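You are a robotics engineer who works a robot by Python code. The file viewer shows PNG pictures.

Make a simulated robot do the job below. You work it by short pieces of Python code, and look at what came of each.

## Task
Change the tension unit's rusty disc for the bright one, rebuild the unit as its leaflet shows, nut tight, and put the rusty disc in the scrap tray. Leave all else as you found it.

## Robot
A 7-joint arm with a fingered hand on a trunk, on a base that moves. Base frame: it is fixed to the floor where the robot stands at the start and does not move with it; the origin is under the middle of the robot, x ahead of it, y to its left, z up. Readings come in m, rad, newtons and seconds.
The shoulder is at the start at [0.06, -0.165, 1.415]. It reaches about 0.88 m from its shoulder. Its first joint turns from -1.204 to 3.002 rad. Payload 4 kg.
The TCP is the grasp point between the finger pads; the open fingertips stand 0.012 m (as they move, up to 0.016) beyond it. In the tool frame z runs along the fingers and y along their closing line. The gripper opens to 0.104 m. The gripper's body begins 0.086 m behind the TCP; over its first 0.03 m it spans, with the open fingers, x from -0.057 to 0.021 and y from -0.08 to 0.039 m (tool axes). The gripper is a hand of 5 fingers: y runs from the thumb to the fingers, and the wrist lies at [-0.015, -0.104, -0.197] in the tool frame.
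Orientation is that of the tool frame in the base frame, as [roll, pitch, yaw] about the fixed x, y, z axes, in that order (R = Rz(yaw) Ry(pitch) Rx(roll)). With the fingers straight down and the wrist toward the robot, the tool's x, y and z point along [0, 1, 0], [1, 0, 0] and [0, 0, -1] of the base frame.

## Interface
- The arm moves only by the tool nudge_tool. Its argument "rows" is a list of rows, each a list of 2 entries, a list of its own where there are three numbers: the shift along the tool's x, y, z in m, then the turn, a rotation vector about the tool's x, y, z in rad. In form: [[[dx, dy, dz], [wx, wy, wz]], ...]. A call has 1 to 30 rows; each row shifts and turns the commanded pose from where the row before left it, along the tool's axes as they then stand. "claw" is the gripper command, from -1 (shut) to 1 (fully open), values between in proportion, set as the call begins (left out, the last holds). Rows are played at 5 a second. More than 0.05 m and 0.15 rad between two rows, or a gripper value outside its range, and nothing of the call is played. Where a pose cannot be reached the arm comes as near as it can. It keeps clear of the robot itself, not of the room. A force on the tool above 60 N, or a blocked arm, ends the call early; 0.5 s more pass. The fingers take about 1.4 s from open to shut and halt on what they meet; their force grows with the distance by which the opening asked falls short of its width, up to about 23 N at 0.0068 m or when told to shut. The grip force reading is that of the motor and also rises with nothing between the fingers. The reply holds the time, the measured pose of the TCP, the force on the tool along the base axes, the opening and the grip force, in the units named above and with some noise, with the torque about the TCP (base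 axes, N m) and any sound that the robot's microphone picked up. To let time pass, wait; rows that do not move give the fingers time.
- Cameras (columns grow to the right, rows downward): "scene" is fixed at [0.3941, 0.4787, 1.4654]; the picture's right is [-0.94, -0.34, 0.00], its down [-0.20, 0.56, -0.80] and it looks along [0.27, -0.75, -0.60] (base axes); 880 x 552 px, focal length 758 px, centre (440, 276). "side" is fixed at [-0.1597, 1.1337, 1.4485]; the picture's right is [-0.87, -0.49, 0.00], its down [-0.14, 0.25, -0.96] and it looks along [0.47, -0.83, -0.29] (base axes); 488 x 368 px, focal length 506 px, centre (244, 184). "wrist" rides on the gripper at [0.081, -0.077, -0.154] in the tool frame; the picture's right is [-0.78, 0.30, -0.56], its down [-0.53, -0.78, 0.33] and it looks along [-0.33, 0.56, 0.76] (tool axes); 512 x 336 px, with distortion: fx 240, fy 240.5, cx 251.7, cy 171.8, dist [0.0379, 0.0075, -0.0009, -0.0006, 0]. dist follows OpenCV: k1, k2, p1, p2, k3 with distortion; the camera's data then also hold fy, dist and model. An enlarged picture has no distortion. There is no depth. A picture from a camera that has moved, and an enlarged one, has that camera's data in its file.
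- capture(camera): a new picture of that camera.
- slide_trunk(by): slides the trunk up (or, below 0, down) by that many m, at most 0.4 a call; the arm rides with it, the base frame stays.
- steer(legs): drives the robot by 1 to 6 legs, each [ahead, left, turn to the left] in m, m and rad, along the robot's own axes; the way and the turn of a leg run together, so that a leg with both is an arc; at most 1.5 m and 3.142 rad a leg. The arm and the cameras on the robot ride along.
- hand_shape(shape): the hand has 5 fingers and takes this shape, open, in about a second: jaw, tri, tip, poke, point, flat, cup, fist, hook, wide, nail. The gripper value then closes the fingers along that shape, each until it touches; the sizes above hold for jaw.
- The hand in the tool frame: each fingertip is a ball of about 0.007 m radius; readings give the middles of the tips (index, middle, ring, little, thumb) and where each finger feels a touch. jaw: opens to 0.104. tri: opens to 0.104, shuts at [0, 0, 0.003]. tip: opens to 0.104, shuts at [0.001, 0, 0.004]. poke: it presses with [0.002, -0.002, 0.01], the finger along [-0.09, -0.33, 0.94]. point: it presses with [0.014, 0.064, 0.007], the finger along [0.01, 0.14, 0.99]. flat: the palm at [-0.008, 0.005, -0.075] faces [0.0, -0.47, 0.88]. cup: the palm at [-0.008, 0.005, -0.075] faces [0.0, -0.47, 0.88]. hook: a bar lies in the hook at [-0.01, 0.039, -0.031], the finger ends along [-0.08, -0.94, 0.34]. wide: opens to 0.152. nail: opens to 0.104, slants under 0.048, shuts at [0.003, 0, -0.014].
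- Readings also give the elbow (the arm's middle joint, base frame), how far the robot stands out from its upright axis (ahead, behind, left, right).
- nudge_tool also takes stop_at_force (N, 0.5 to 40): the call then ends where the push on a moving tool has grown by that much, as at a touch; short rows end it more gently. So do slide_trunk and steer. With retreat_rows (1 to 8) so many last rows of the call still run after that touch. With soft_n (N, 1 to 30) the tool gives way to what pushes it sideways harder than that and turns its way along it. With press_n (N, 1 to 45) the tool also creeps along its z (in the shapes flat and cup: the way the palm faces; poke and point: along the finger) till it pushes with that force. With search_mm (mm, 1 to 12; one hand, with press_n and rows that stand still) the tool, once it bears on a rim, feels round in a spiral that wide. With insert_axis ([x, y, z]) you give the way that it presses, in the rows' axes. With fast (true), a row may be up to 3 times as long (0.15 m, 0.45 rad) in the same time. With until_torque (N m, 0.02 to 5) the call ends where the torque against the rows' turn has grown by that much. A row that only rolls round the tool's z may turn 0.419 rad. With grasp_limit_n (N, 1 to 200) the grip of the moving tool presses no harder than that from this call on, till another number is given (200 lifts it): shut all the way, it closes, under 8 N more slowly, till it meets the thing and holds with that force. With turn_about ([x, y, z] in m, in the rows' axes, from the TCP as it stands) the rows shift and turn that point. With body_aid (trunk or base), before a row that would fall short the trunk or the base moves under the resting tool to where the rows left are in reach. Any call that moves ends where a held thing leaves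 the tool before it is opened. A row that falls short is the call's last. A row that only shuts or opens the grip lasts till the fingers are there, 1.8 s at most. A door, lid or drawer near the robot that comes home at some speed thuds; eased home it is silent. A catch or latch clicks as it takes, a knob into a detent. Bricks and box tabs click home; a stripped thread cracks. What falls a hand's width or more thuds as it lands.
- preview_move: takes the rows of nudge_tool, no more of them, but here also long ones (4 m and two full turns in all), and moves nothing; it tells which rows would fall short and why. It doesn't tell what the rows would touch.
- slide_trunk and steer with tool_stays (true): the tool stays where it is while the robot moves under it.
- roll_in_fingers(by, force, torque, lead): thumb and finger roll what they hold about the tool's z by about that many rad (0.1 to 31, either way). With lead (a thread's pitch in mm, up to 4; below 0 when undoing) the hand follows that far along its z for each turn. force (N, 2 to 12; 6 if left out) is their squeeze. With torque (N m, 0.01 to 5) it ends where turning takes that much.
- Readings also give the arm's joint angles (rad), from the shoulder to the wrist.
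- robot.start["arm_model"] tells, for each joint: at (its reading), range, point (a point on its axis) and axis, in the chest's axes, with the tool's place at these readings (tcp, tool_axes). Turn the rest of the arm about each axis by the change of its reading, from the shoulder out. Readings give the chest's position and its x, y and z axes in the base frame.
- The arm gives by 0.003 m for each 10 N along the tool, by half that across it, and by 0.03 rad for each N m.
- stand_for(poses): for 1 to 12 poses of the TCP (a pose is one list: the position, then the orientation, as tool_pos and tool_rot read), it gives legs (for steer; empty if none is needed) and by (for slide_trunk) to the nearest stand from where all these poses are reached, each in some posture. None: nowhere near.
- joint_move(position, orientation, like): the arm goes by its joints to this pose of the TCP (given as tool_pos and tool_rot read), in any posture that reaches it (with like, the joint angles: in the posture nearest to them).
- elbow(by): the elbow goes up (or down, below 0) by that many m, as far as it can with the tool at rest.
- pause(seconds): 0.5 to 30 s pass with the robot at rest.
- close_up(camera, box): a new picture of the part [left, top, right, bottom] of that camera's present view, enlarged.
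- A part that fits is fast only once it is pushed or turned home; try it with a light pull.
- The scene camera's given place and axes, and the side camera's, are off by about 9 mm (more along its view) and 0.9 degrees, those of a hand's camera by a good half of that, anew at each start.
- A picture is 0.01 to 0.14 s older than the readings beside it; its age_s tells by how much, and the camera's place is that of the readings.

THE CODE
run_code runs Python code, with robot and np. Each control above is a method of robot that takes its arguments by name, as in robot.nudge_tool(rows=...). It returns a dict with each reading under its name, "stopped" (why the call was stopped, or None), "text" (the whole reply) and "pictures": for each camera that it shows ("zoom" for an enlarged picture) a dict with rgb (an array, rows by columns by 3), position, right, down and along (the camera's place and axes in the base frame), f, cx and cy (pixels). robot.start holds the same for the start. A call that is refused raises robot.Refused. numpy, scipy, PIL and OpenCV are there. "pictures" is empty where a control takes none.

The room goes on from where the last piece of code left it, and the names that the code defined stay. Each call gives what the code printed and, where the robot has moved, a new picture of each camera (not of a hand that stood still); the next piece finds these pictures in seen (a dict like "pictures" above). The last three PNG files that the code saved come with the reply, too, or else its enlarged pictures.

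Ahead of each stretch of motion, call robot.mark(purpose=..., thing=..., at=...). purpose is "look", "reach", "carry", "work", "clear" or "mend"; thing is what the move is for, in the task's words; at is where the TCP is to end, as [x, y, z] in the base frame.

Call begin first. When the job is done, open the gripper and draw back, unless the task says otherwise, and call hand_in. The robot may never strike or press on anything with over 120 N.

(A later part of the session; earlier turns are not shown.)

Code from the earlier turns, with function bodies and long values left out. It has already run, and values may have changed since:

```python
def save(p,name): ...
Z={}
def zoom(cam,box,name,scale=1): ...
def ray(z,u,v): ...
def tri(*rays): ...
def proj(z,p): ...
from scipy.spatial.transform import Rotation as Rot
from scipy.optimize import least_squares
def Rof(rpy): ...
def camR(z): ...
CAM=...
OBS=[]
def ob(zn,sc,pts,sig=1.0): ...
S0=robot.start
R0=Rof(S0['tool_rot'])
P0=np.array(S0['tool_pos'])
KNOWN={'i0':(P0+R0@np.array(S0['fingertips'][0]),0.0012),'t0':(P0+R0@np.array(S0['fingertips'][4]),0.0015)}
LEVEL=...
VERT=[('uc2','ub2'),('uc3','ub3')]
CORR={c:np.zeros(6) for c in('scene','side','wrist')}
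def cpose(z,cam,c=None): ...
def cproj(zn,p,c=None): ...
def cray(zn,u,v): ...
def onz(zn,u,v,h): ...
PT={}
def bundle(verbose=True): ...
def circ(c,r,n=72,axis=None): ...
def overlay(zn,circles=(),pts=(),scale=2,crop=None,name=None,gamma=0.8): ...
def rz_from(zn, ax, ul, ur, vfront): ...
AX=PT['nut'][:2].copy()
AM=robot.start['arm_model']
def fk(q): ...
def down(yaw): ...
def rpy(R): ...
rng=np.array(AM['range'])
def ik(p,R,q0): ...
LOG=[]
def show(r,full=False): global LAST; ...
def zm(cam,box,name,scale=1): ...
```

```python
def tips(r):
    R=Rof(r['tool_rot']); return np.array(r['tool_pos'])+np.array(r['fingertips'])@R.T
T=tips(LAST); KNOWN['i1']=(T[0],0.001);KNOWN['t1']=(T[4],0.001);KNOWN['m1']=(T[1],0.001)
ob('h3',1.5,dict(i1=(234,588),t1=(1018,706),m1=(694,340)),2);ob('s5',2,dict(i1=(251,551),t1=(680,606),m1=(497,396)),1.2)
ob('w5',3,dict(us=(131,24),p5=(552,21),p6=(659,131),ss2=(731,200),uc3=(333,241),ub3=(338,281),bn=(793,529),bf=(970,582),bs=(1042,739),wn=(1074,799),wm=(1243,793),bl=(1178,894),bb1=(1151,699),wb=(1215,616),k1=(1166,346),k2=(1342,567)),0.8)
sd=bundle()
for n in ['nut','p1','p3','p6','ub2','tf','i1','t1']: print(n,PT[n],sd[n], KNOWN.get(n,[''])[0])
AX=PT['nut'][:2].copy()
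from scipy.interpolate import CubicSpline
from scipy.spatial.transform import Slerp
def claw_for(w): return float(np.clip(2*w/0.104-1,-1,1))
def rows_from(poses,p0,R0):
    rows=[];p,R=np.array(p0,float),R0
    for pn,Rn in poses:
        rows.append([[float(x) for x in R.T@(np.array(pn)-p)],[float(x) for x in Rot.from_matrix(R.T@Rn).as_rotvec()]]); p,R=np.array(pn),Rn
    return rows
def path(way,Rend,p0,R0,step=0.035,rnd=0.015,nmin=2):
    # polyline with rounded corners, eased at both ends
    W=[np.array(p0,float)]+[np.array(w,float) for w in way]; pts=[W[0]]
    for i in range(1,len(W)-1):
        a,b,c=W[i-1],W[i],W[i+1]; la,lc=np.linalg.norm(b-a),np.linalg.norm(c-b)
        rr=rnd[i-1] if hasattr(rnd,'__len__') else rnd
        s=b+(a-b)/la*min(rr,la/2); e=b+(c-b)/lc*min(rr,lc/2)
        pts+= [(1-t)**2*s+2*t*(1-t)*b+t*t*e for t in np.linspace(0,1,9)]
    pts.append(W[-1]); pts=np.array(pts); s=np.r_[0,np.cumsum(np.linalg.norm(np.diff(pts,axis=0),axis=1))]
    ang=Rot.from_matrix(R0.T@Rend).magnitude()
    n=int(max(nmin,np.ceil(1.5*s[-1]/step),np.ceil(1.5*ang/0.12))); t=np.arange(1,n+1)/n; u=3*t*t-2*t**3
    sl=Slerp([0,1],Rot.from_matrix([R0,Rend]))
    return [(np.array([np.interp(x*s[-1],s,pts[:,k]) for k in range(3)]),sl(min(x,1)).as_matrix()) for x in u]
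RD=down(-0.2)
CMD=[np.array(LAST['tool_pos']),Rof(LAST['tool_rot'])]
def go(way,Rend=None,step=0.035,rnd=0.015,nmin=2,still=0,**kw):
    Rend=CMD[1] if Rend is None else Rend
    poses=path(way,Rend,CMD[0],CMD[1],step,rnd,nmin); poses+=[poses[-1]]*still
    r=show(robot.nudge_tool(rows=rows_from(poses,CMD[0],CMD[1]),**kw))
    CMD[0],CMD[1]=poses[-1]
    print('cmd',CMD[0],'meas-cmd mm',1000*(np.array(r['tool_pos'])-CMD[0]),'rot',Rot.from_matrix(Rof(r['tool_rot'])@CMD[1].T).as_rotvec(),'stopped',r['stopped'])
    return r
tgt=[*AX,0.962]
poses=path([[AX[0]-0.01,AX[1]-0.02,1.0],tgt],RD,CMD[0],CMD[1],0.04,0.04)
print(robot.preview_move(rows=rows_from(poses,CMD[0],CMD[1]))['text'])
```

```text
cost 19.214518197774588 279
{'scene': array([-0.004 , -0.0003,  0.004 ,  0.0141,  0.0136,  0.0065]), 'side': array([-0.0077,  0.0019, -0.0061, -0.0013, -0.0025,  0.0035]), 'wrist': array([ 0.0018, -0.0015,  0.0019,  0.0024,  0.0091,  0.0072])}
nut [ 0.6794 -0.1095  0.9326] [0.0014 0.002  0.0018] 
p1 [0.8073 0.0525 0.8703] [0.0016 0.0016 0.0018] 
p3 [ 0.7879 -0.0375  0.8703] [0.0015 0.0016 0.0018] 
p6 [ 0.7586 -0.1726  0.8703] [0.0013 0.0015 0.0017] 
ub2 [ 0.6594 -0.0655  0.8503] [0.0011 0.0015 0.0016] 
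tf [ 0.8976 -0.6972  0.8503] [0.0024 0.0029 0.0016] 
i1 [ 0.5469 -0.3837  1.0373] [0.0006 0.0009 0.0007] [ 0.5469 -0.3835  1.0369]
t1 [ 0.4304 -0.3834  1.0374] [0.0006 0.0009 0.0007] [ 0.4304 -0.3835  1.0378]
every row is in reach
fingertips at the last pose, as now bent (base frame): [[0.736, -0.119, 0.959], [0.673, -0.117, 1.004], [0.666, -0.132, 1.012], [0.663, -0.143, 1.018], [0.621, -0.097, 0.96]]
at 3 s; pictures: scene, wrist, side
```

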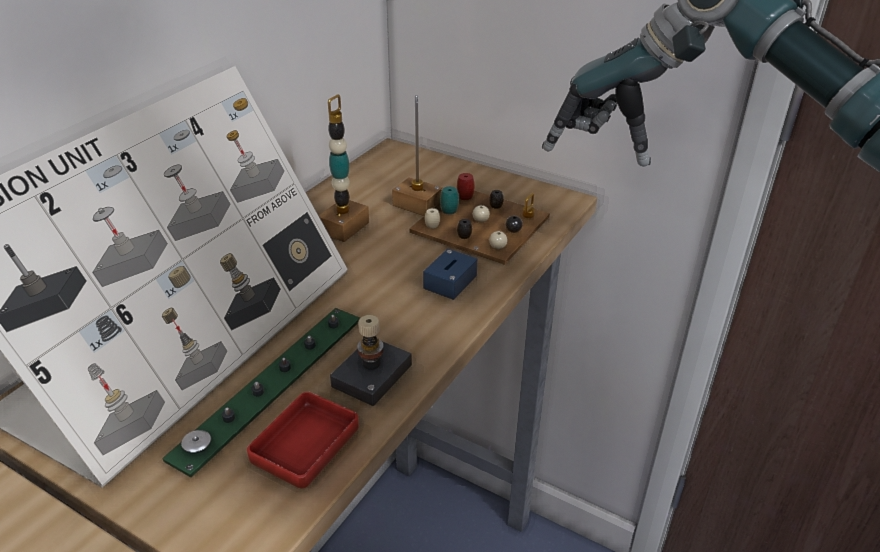

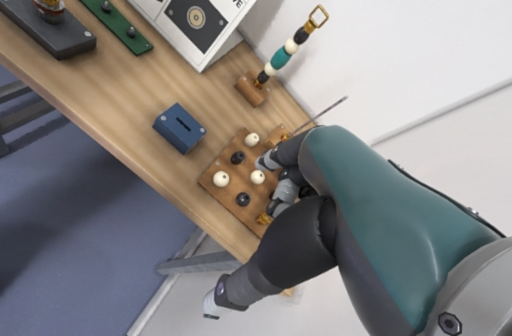

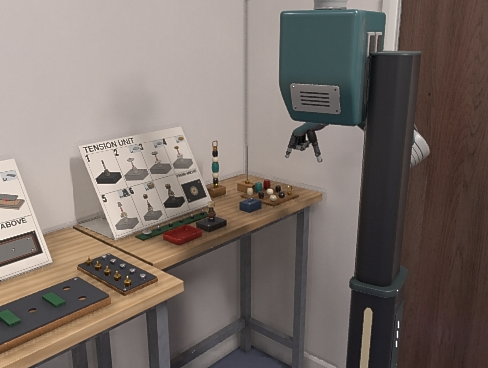

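```python
tgt=[float(AX[0]),float(AX[1]),0.955]
robot.mark(purpose='reach',thing="tension unit's nut",at=tgt)
r=go([[AX[0]-0.004,AX[1]-0.008,1.0],tgt],RD,step=0.04,rnd=0.04,claw=claw_for(0.040))
def box_at(cam,p,half):
    z=dict(seen[cam]) if cam!='wrist' else None
    if cam=='wrist':
        R=Rof(LAST['tool_rot']); q=R.T@(np.array(p)-LAST['tool_pos'])
        w=robot.start['pictures']['wrist']; pw=P0+R0@q; o,Rc=cpose(w,'wrist'); c=(pw-o)@Rc; u=w['cx']+240*c[0]/c[2]; v=w['cy']+240*c[1]/c[2]; W,H=512,336; hp=240*half/c[2]
    else:
        w=robot.start['pictures'][cam]; o,Rc=cpose(w,cam); c=(np.array(p)-o)@Rc; u=w['cx']+w['f']*c[0]/c[2]; v=w['cy']+w['f']*c[1]/c[2]; H,W=w['rgb'].shape[:2]; hp=w['f']*half/c[2]
    return [max(0,u-hp),max(0,v-hp),min(W,u+hp),min(H,v+hp)]
def look(tag,p,half=0.04,cams=('scene','side','wrist')):
    for c in cams: zm(c,box_at(c,p,half),tag+{'scene':'c','side':'s','wrist':'w'}[c],{'scene':1.5,'side':2.5,'wrist':2.5}[c])
look('A',[*AX,0.94],0.045)
```

```text
time_s: 7.0
tool_pos: [0.6797, -0.1089, 0.9544]
tool_rot: [-3.138, 0.001, 1.373]
force: [0.6, 0.5, 0.7]
torque: [0.02, 0.03, -0.03]
opening: 0.0387
grasp_force: 0.1
shape: tip
fingertips: [[-0.0002, 0.0272, 0.0043], [-0.0089, -0.0042, -0.0472], [-0.0251, -0.0071, -0.0548], [-0.0371, -0.0086, -0.0624], [0.0005, -0.0286, 0.0033]]
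joint angles: [-0.019, 0.237, -0.112, 1.904, 0.003, -1.25, 0.384]
elbow: [0.2653, -0.152, 1.0856]
joints allow a turn about the tool's z of: [1.222, -3.84]
trunk travel left (down, up): [-0.91, 0.0]
robot x, y, heading: [0.1906, 0.0865, -0.006]
stands out: [0.54, 0.24, 0.24, 0.306]
chest position: [0.1933, 0.0869, 1.4155]
chest axes: [[1.0, -0.0041, -0.0013], [0.0041, 1.0, 0.0021], [0.0013, -0.0021, 1.0]]
cmd [ 0.6794 -0.1095  0.955 ] meas-cmd mm [ 0.2983  0.5989 -0.6   ] rot [-0.0003  0.0037  0.0022] stopped None
Ac {'f': 5086.1, 'cx': 919.6, 'cy': 10.1} (552, 880, 3)
As {'f': 6482.1, 'cx': 666.5, 'cy': -19.2} (368, 488, 3)
Aw {'f': 729.6, 'cx': 296.9, 'cy': 12.5} (333, 512, 3)
at 7 s; pictures: scene, wrist, side, Ac.png, As.png, Aw.png
```

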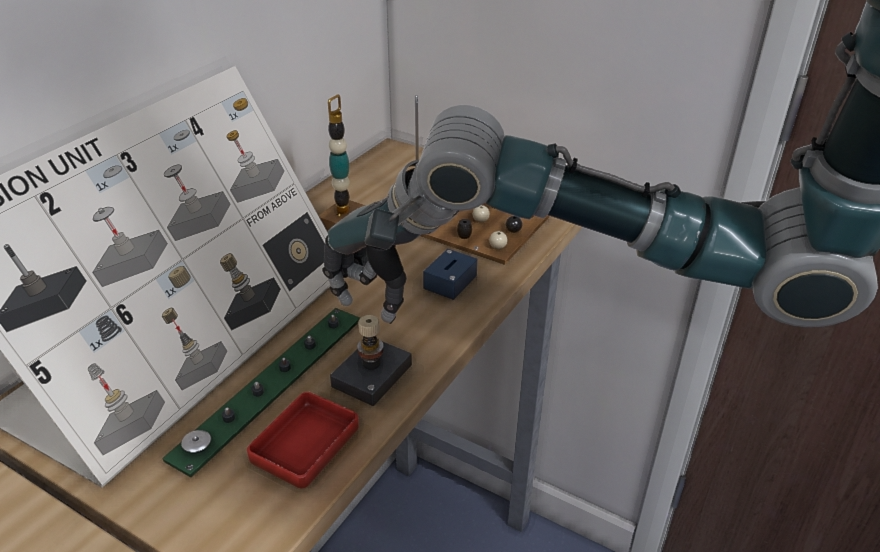

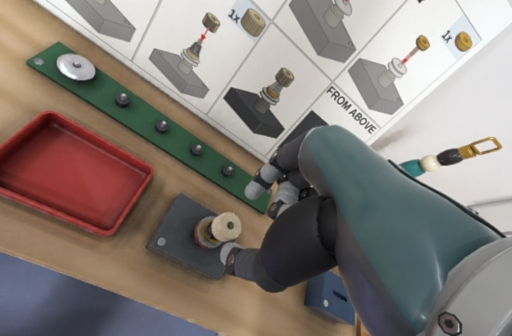

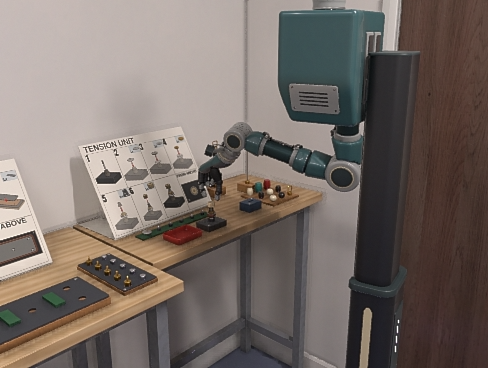

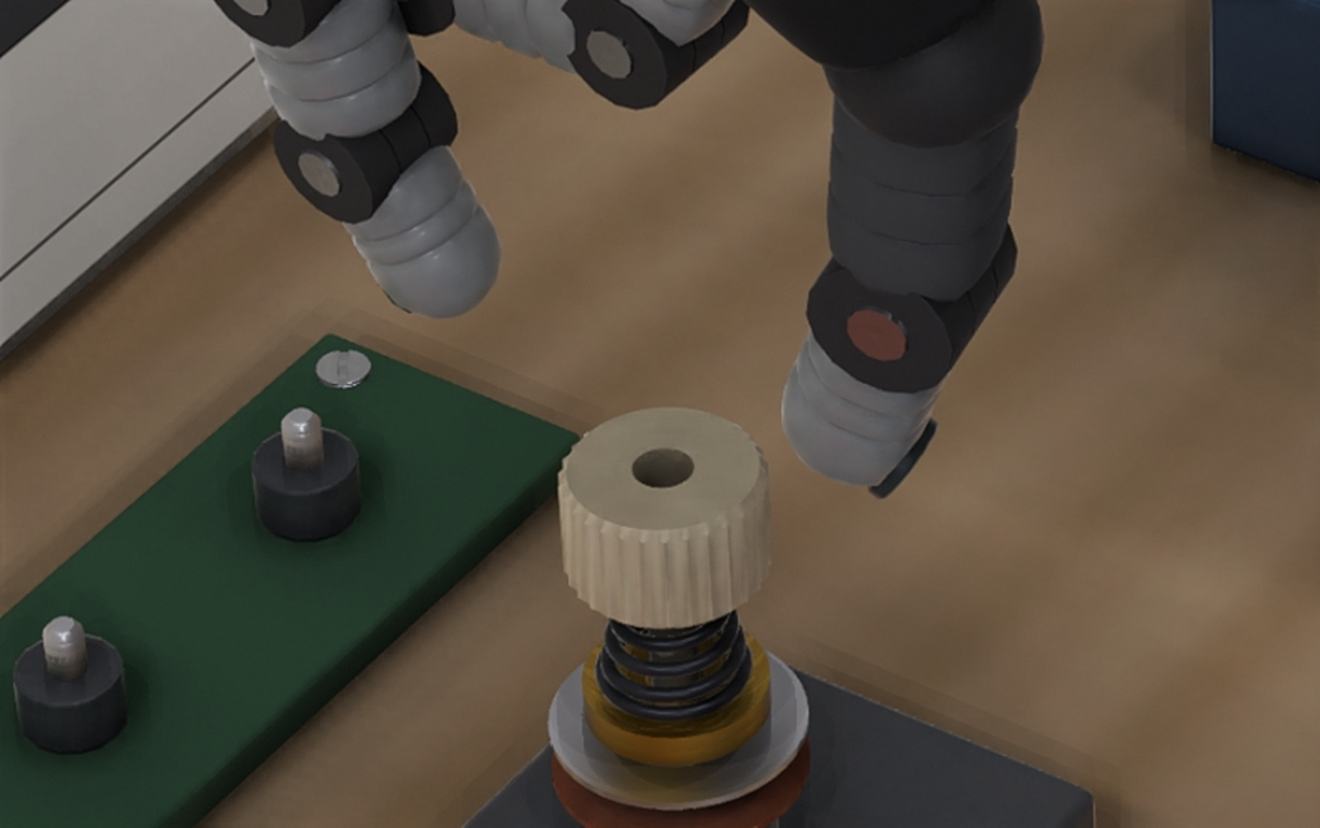

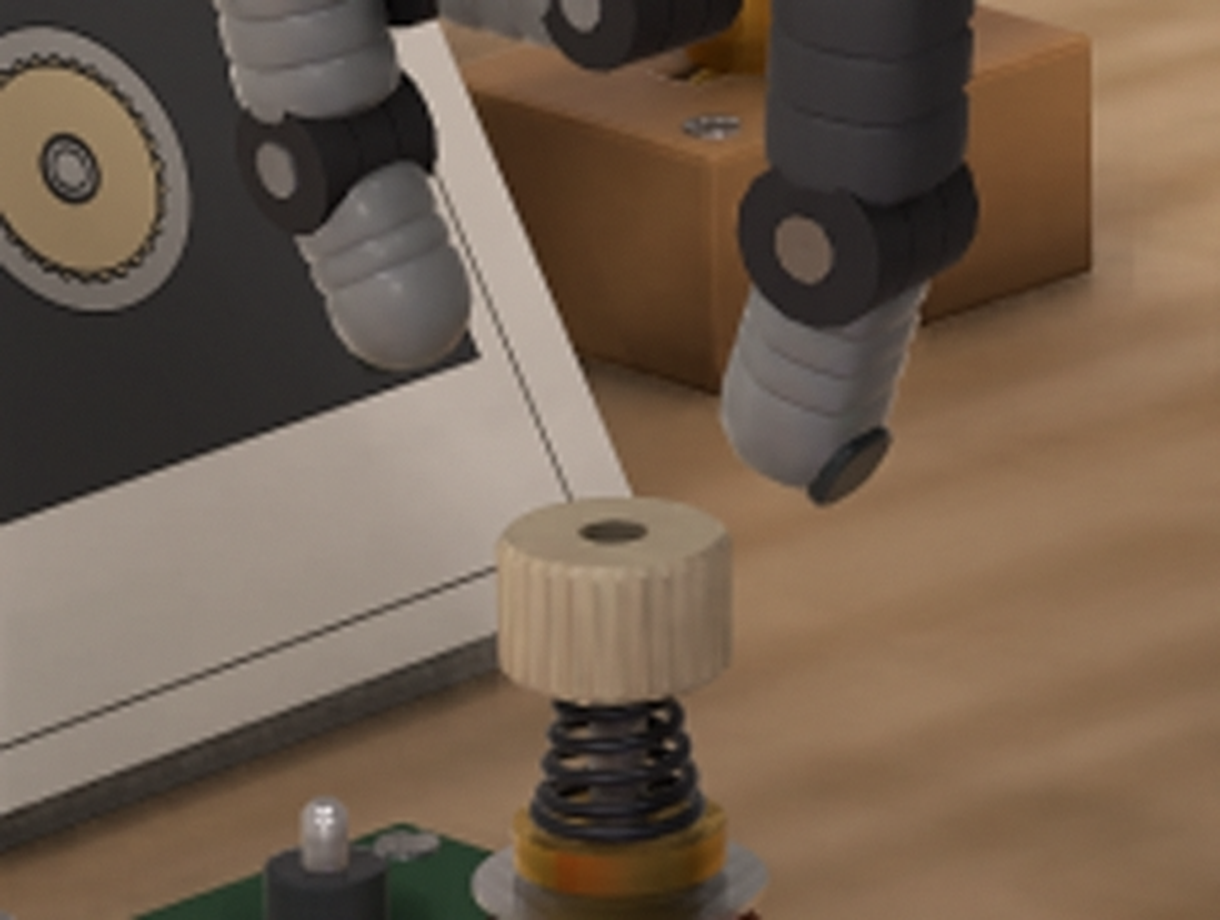

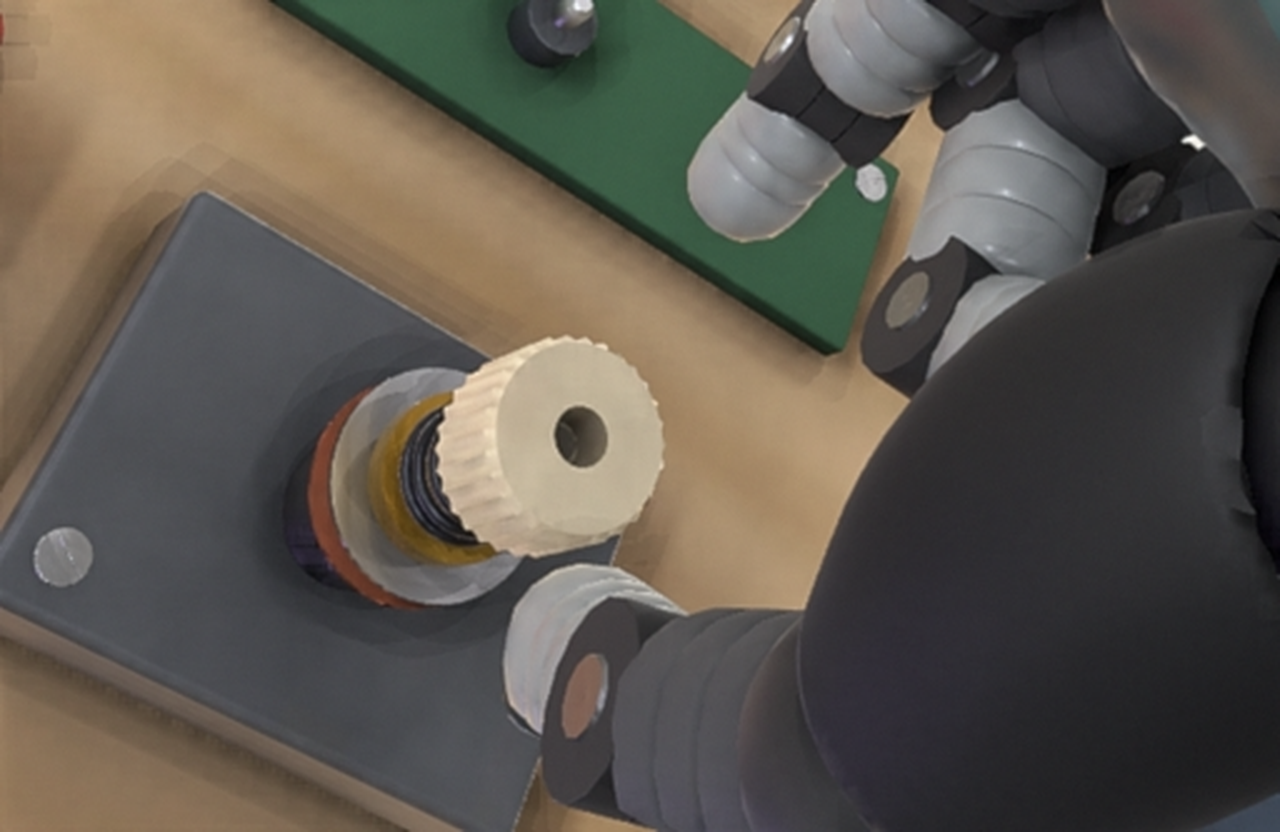

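```python
zm('wrist',[20,35,190,150],'Aw2',2.5)
zm('wrist',[140,110,290,215],'Aw3',2.5)
T=tips(LAST)
ob('Ac',1.5,dict(nut=(663,467),p6=(301,415),p5=(63,623),ss2=(343,368)),1.0)
ob('As',2.5,dict(nut=(613,531),p6=(324,803),ss2=(406,845)),1.0)
ob('Aw',2.5,dict(nut=(581,436),us=(63,556),ss2=(871,183)),0.7)
for zn,sc in(('Ac',1.5),('As',2.5),('Aw',2.5)): print(zn,cproj(zn,T[0])*sc,cproj(zn,T[4])*sc,cproj(zn,PT['nut'])*sc)
```

```text
Aw2 {'f': 704.1, 'cx': 671.4, 'cy': 393.5} (333, 512, 3)
Aw3 {'f': 764.6, 'cx': 371.3, 'cy': 195.6} (333, 512, 3)
Ac [446.0137 265.213 ] [869.6262 422.7496] [663.5616 466.7609]
As [407.1979 306.442 ] [809.7964 413.1227] [612.2455 531.0583]
Aw [760.1651 178.7915] [594.3837 658.7571] [604.2551 426.9489]
at 7 s; pictures: Aw2.png, Aw3.png
```

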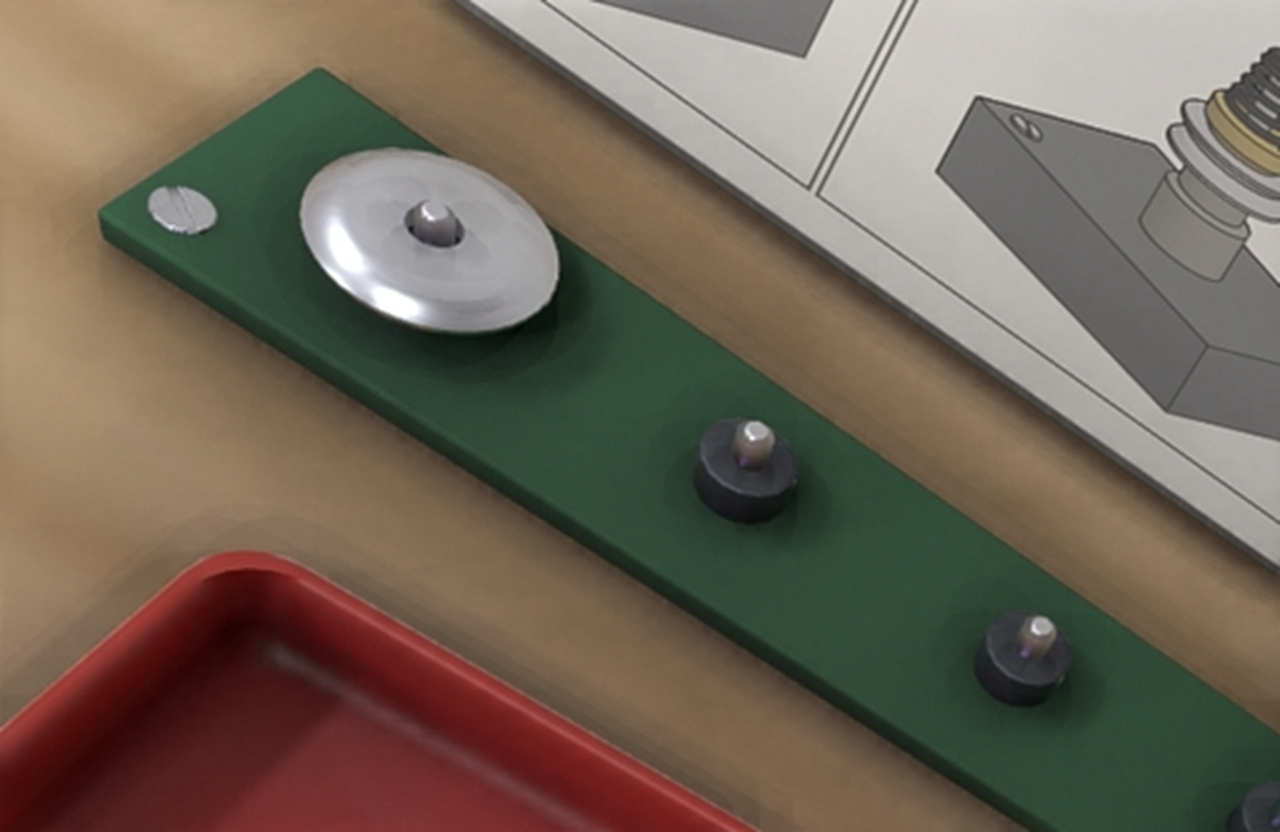

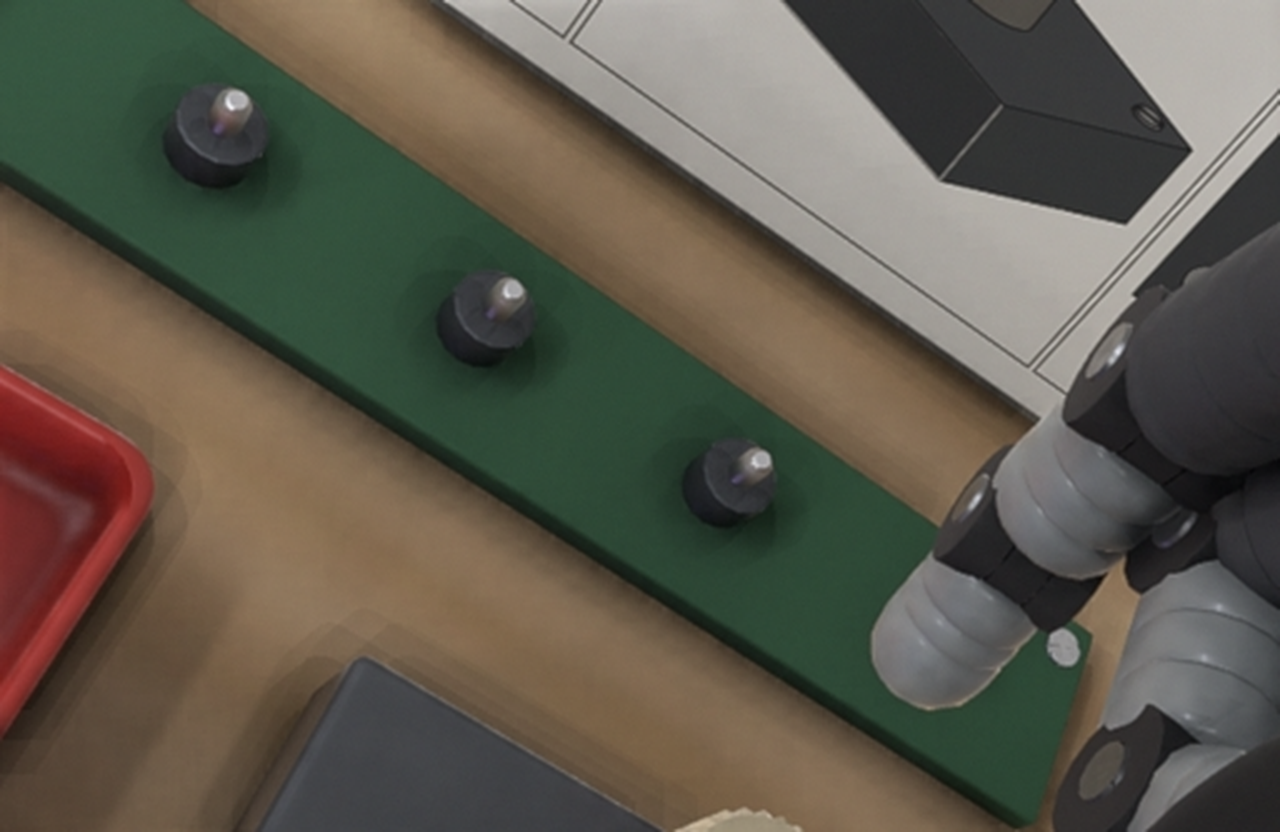

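```python
ob('Aw2',2.5,dict(p1=(433,210),p2=(756,431),p3=(1041,626),ss1=(183,209),sc1=(320,69),sc2=(100,212)),0.7)
ob('Aw3',2.5,dict(p3=(236,100),p4=(512,289),p5=(760,460),ss2=(1062,647)),0.7)
```

```text
at 7 s; pictures: none, as the robot has not moved
```

```python
for n in ['p1','p2','p3','p4','p5','p6']: print(n,cproj('Aw2',PT[n])*2.5,cproj('Aw3',PT[n])*2.5,cproj('Aw',PT[n])*2.5)
```

```text
p1 [456.415  206.4773] [-398.843  -355.0601] [-524.0946 -774.1727]
p2 [776.2085 424.8321] [ -51.5711 -117.943 ] [-192.7193 -547.9099]
p3 [1058.6925  619.3944] [255.1854  93.337 ] [  99.9953 -346.3013]
p4 [1310.9654  793.6734] [529.1349 282.591 ] [ 361.4046 -165.7105]
p5 [1538.011   949.5672] [775.6895 451.88  ] [596.673   -4.1708]
p6 [1743.7644 1091.6101] [999.1223 606.128 ] [809.8781 143.0164]
at 7 s; pictures: none, as the robot has not moved
```

```python
ob('Ac',1.5,dict(Ahi=(319,174),Aht=(877,334),Ahm=(609,54)),1.0)
ob('As',2.5,dict(Ahi=(276,169),Aht=(804,249)),1.0)
ob('Aw',2.5,dict(Ahi=(781,41),Aht=(584,696),Ahm=(907,300)),0.8)
ob('Ac',1.5,dict(iA=(440,258),tA=(857,414)),3);ob('As',2.5,dict(iA=(400,298),tA=(803,408)),2);ob('Aw',2.5,dict(iA=(750,181)),2)
ST={'0':dict(r=S0,sp=0.003,sr=0.005),'1':dict(r=LOG[1],sp=0.001,sr=0.003),'A':dict(r=LOG[2],sp=0.0004,sr=0.002)}
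ZST={'w3':'0','w4':'0','w5':'1','Aw':'A','Aw2':'A','Aw3':'A'}
TOOLPT={'i0':('0',S0['fingertips'][0],0.001),'t0':('0',S0['fingertips'][4],0.001),'i1':('1',LOG[1]['fingertips'][0],0.0007),'t1':('1',LOG[1]['fingertips'][4],0.0007),'m1':('1',LOG[1]['fingertips'][1],0.0007),'iA':('A',LOG[2]['fingertips'][0],0.0005),'tA':('A',LOG[2]['fingertips'][4],0.0005)}
DS={}
def spose(s,d=None):
    d=DS.get(s,np.zeros(6)) if d is None else d; r=ST[s]['r']
    return np.array(r['tool_pos'])+d[:3], Rot.from_rotvec(d[3:]).as_matrix()@Rof(r['tool_rot'])
def zpose(zn,c=None,d=None):
    o,Rc=cpose(Z[zn],CAM[zn],c)
    if zn in ZST:
        s=ZST[zn]; d=DS.get(s,np.zeros(6)) if d is None else d; p=np.array(ST[s]['r']['tool_pos']); dR=Rot.from_rotvec(d[3:]).as_matrix()
        o=p+d[:3]+dR@(o-p); Rc=dR@Rc
    return o,Rc
def cproj(zn,p,c=None,d=None):
    z=Z[zn]; o,Rc=zpose(zn,c,d); q=(np.asarray(p)-o)@Rc
    return np.stack([z['cx']+z['f']*q[...,0]/q[...,2], z['cy']+z['f']*q[...,1]/q[...,2]],-1)
def cray(zn,u,v):
    z=Z[zn]; o,Rc=zpose(zn); d=Rc@np.array([(u-z['cx'])/z['f'],(v-z['cy'])/z['f'],1]); return o,d/np.linalg.norm(d)
def bundle(verbose=True):
    names=sorted({o[1] for o in OBS}); cams=['scene','side','wrist']; sts=sorted(ST)
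    for n in names:
        if n not in PT:
            if n in TOOLPT: p,R=spose(TOOLPT[n][0]); PT[n]=p+R@np.array(TOOLPT[n][1])
            else: PT[n]=tri(*[cray(o[0],o[2],o[3]) for o in OBS if o[1]==n])[0]
    x0=np.concatenate([CORR[c] for c in cams]+[DS.get(s,np.zeros(6)) for s in sts]+[PT[n] for n in names]); b=18+6*len(sts)
    ix={n:b+3*i for i,n in enumerate(names)}; sx={s:18+6*i for i,s in enumerate(sts)}
    zns=sorted({o[0] for o in OBS}); grp={zn:[o for o in OBS if o[0]==zn] for zn in zns}
    def res(x):
        r=[]; pt=lambda n:x[ix[n]:ix[n]+3]; ds=lambda s:x[sx[s]:sx[s]+6]
        for zn in zns:
            j=cams.index(CAM[zn]); g=grp[zn]
            r.append(((cproj(zn,np.array([pt(o[1]) for o in g]),x[6*j:6*j+6],ds(ZST[zn]) if zn in ZST else None)-np.array([o[2:4] for o in g]))/np.array([o[4] for o in g])[:,None]).ravel())
        for j,c in enumerate(cams):
            s=0.6 if c=='wrist' else 1
            r.append(x[6*j:6*j+6]/(s*np.array([.005,.005,.009,.01,.01,.01])))
        for s in sts: r.append(ds(s)/np.array([ST[s]['sp']]*3+[ST[s]['sr']]*3))
        for n,(s,q,sg) in TOOLPT.items():
            if n in ix: p,R=spose(s,ds(s)); r.append((pt(n)-p-R@np.array(q))/sg)
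        for g in LEVEL:
            zs=np.array([pt(n)[2] for n in g if n in ix]); r.append((zs-zs.mean())/0.0002)
        for a,b_ in VERT: r.append((pt(a)-pt(b_))[:2]/0.0003)
        pp=np.array([pt('p%d'%i) for i in range(1,7)]); r.append((np.diff(pp,2,axis=0)/0.0001).ravel())
        return np.concatenate(r)
    s=least_squares(res,x0,loss='soft_l1',x_scale=0.01); x=s.x
    for j,c in enumerate(cams): CORR[c]=x[6*j:6*j+6].copy()
    for n in names: PT[n]=x[ix[n]:ix[n]+3].copy()
    for k in sts: DS[k]=x[sx[k]:sx[k]+6].copy()
    cov=np.linalg.inv(s.jac.T@s.jac)
    if verbose:
        print('cost',s.cost,len(s.fun)); print(CORR); print(DS)
        for o in OBS:
            e=cproj(o[0],PT[o[1]])-o[2:4]
            if np.linalg.norm(e)>2*o[4]: print('  big',o[:2],e)
    return {n:np.sqrt(np.diag(cov)[ix[n]:ix[n]+3]) for n in names}
import time;t=time.time()
sd=bundle();print(time.time()-t)
for n in ['nut','p1','p2','p3','p4','p5','p6','ub2','tf','iA','tA','Ahi','Aht','Ahm']: print(n,PT[n],sd[n])
print(tips(LAST))
p,R=spose('A')
for n in ['nut','iA','tA','Ahi','Aht','Ahm']: print(n,R.T@(PT[n]-p))
```

```text
cost 23.81872272445099 381
{'scene': array([-0.0001,  0.0008,  0.0039,  0.0145,  0.0099,  0.0012]), 'side': array([-0.0013,  0.0021, -0.0045, -0.0015, -0.0062,  0.0003]), 'wrist': array([ 0.0034, -0.0012,  0.0015,  0.0037,  0.0054,  0.0005])}
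{'0': array([ 0.0012, -0.001 , -0.0004, -0.0002, -0.0009, -0.0007]), '1': array([0.0002, 0.0001, 0.0001, 0.0013, 0.0011, 0.0005]), 'A': array([-0.0001, -0.    ,  0.    , -0.0007, -0.0009, -0.0002])}
  big ('c2', 'uc2') [-1.1601  1.6394]
8.395298719406128
nut [ 0.6778 -0.1083  0.9323] [0.0006 0.0008 0.0007]
p1 [0.8041 0.0545 0.8702] [0.001  0.001  0.0009]
p2 [0.7947 0.0094 0.8702] [0.0009 0.0009 0.0009]
p3 [ 0.7852 -0.0357  0.8702] [0.0009 0.0009 0.0009]
p4 [ 0.7758 -0.0808  0.8702] [0.0008 0.0009 0.0009]
p5 [ 0.7664 -0.1259  0.8702] [0.0008 0.0009 0.0009]
p6 [ 0.7569 -0.1711  0.8702] [0.0008 0.0009 0.0009]
ub2 [ 0.6574 -0.0645  0.8502] [0.0008 0.0011 0.001 ]
tf [ 0.8991 -0.6947  0.8502] [0.002  0.0026 0.001 ]
iA [ 0.7061 -0.1143  0.9499] [0.0006 0.0006 0.0006]
tA [ 0.6517 -0.1028  0.9511] [0.0006 0.0006 0.0006]
Ahi [ 0.7159 -0.1073  0.9637] [0.0007 0.0009 0.0008]
Aht [ 0.645  -0.0933  0.9708] [0.0006 0.0008 0.0007]
Ahm [ 0.6825 -0.1116  0.9849] [0.0008 0.0011 0.0011]
[[ 0.7063 -0.1144  0.95  ]
 [ 0.674  -0.1168  1.0016]
 [ 0.668  -0.1321  1.0093]
 [ 0.6642 -0.1436  1.0169]
 [ 0.6517 -0.1028  0.9512]]
nut [ 0.0003 -0.0019  0.0221]
iA [-0.0001  0.027   0.0044]
tA [ 0.0006 -0.0286  0.0034]
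Ahi [ 0.0087  0.0352 -0.0094]
Aht [ 0.0085 -0.0371 -0.0163]
Ahm [-0.0021  0.0033 -0.0305]
at 7 s; pictures: none, as the robot has not moved
```

```python
zm('scene',[0,235,60,305],'L1',1.5)
zm('wrist',[205,205,250,250],'Aw4',2)
```

```text
L1 {'f': 5979.8, 'cx': 3469.7, 'cy': 323.3} (552, 880, 3)
Aw4 {'f': 1788.2, 'cx': 435.9, 'cy': -246.7} (333, 512, 3)
at 7 s; pictures: L1.png, Aw4.png
```

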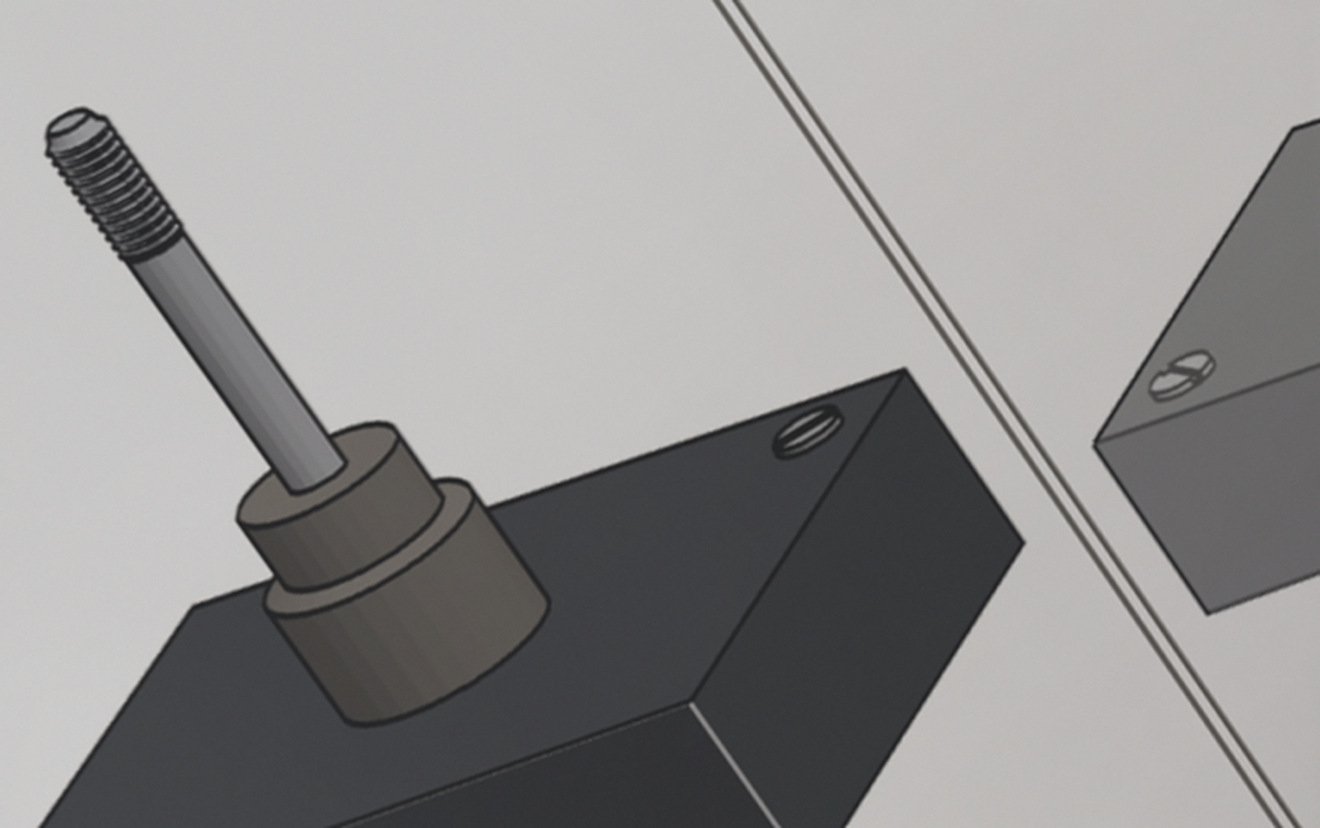

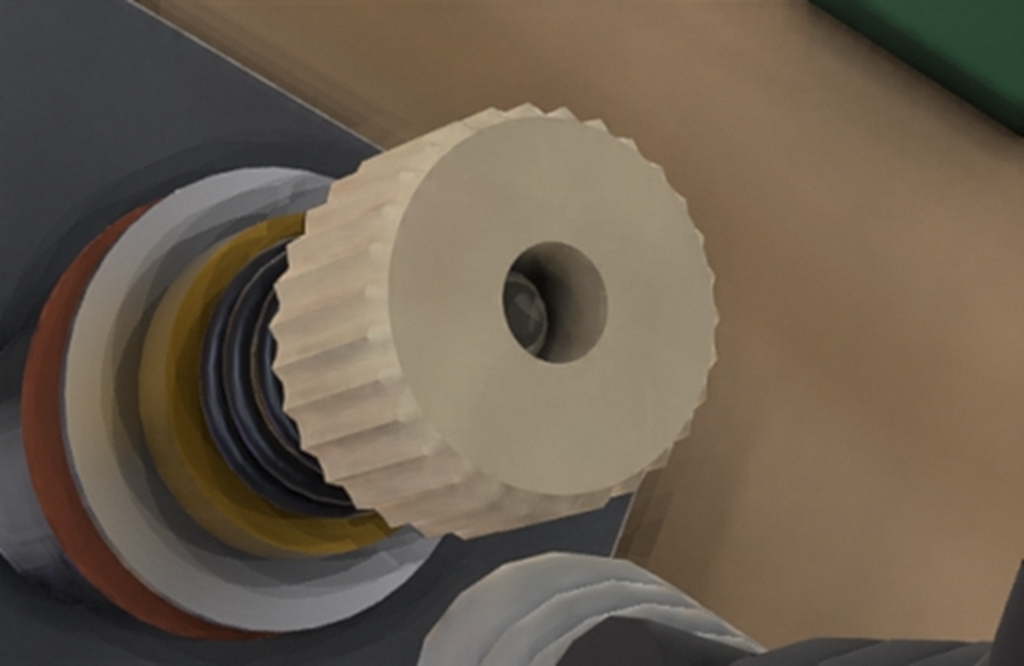

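```python
AX=PT['nut'][:2].copy()
BIAS=np.array([0.0002,0.0005,-0.0005])
RD=Rot.from_rotvec([0,-0.002,0]).as_matrix()@down(-0.2)
tgt=np.array([*AX,0.9293])
robot.mark(purpose='reach',thing="tension unit's nut",at=tgt.tolist())
r=go([tgt-BIAS],RD,step=0.012,claw=claw_for(0.034))
look('B',[*AX,0.925],0.035)
```

```text
time_s: 8.3
tool_pos: [0.677, -0.1094, 0.9292]
tool_rot: [-3.136, 0.0, 1.373]
force: [0.9, 0.4, 0.3]
torque: [0.01, 0.0, 0.01]
opening: 0.0344
grasp_force: 0.0
shape: tip
fingertips: [[0.0011, 0.0244, 0.0048], [-0.0089, -0.0042, -0.0472], [-0.0251, -0.0071, -0.0548], [-0.0361, -0.0077, -0.0621], [0.0002, -0.026, 0.0029]]
joint angles: [-0.038, 0.23, -0.115, 1.843, -0.009, -1.173, 0.391]
elbow: [0.2582, -0.1491, 1.0838]
joints allow a turn about the tool's z of: [1.047, -3.84]
trunk travel left (down, up): [-0.91, 0.0]
robot x, y, heading: [0.1906, 0.0865, -0.006]
stands out: [0.536, 0.24, 0.24, 0.303]
chest position: [0.1933, 0.0868, 1.4155]
chest axes: [[1.0, -0.0041, -0.0013], [0.0041, 1.0, 0.0022], [0.0013, -0.0022, 1.0]]
cmd [ 0.6776 -0.1088  0.9298] meas-cmd mm [-0.5638 -0.5903 -0.6   ] rot [0.0011 0.0075 0.0022] stopped None
Bc {'f': 6612.7, 'cx': 1058.3, 'cy': -160.5} (552, 880, 3)
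Bs {'f': 8088.6, 'cx': 769.6, 'cy': -140.0} (368, 488, 3)
Bw {'f': 900.6, 'cx': 292.8, 'cy': -8.0} (333, 512, 3)
at 8 s; pictures: scene, wrist, side, Bc.png, Bs.png, Bw.png
```

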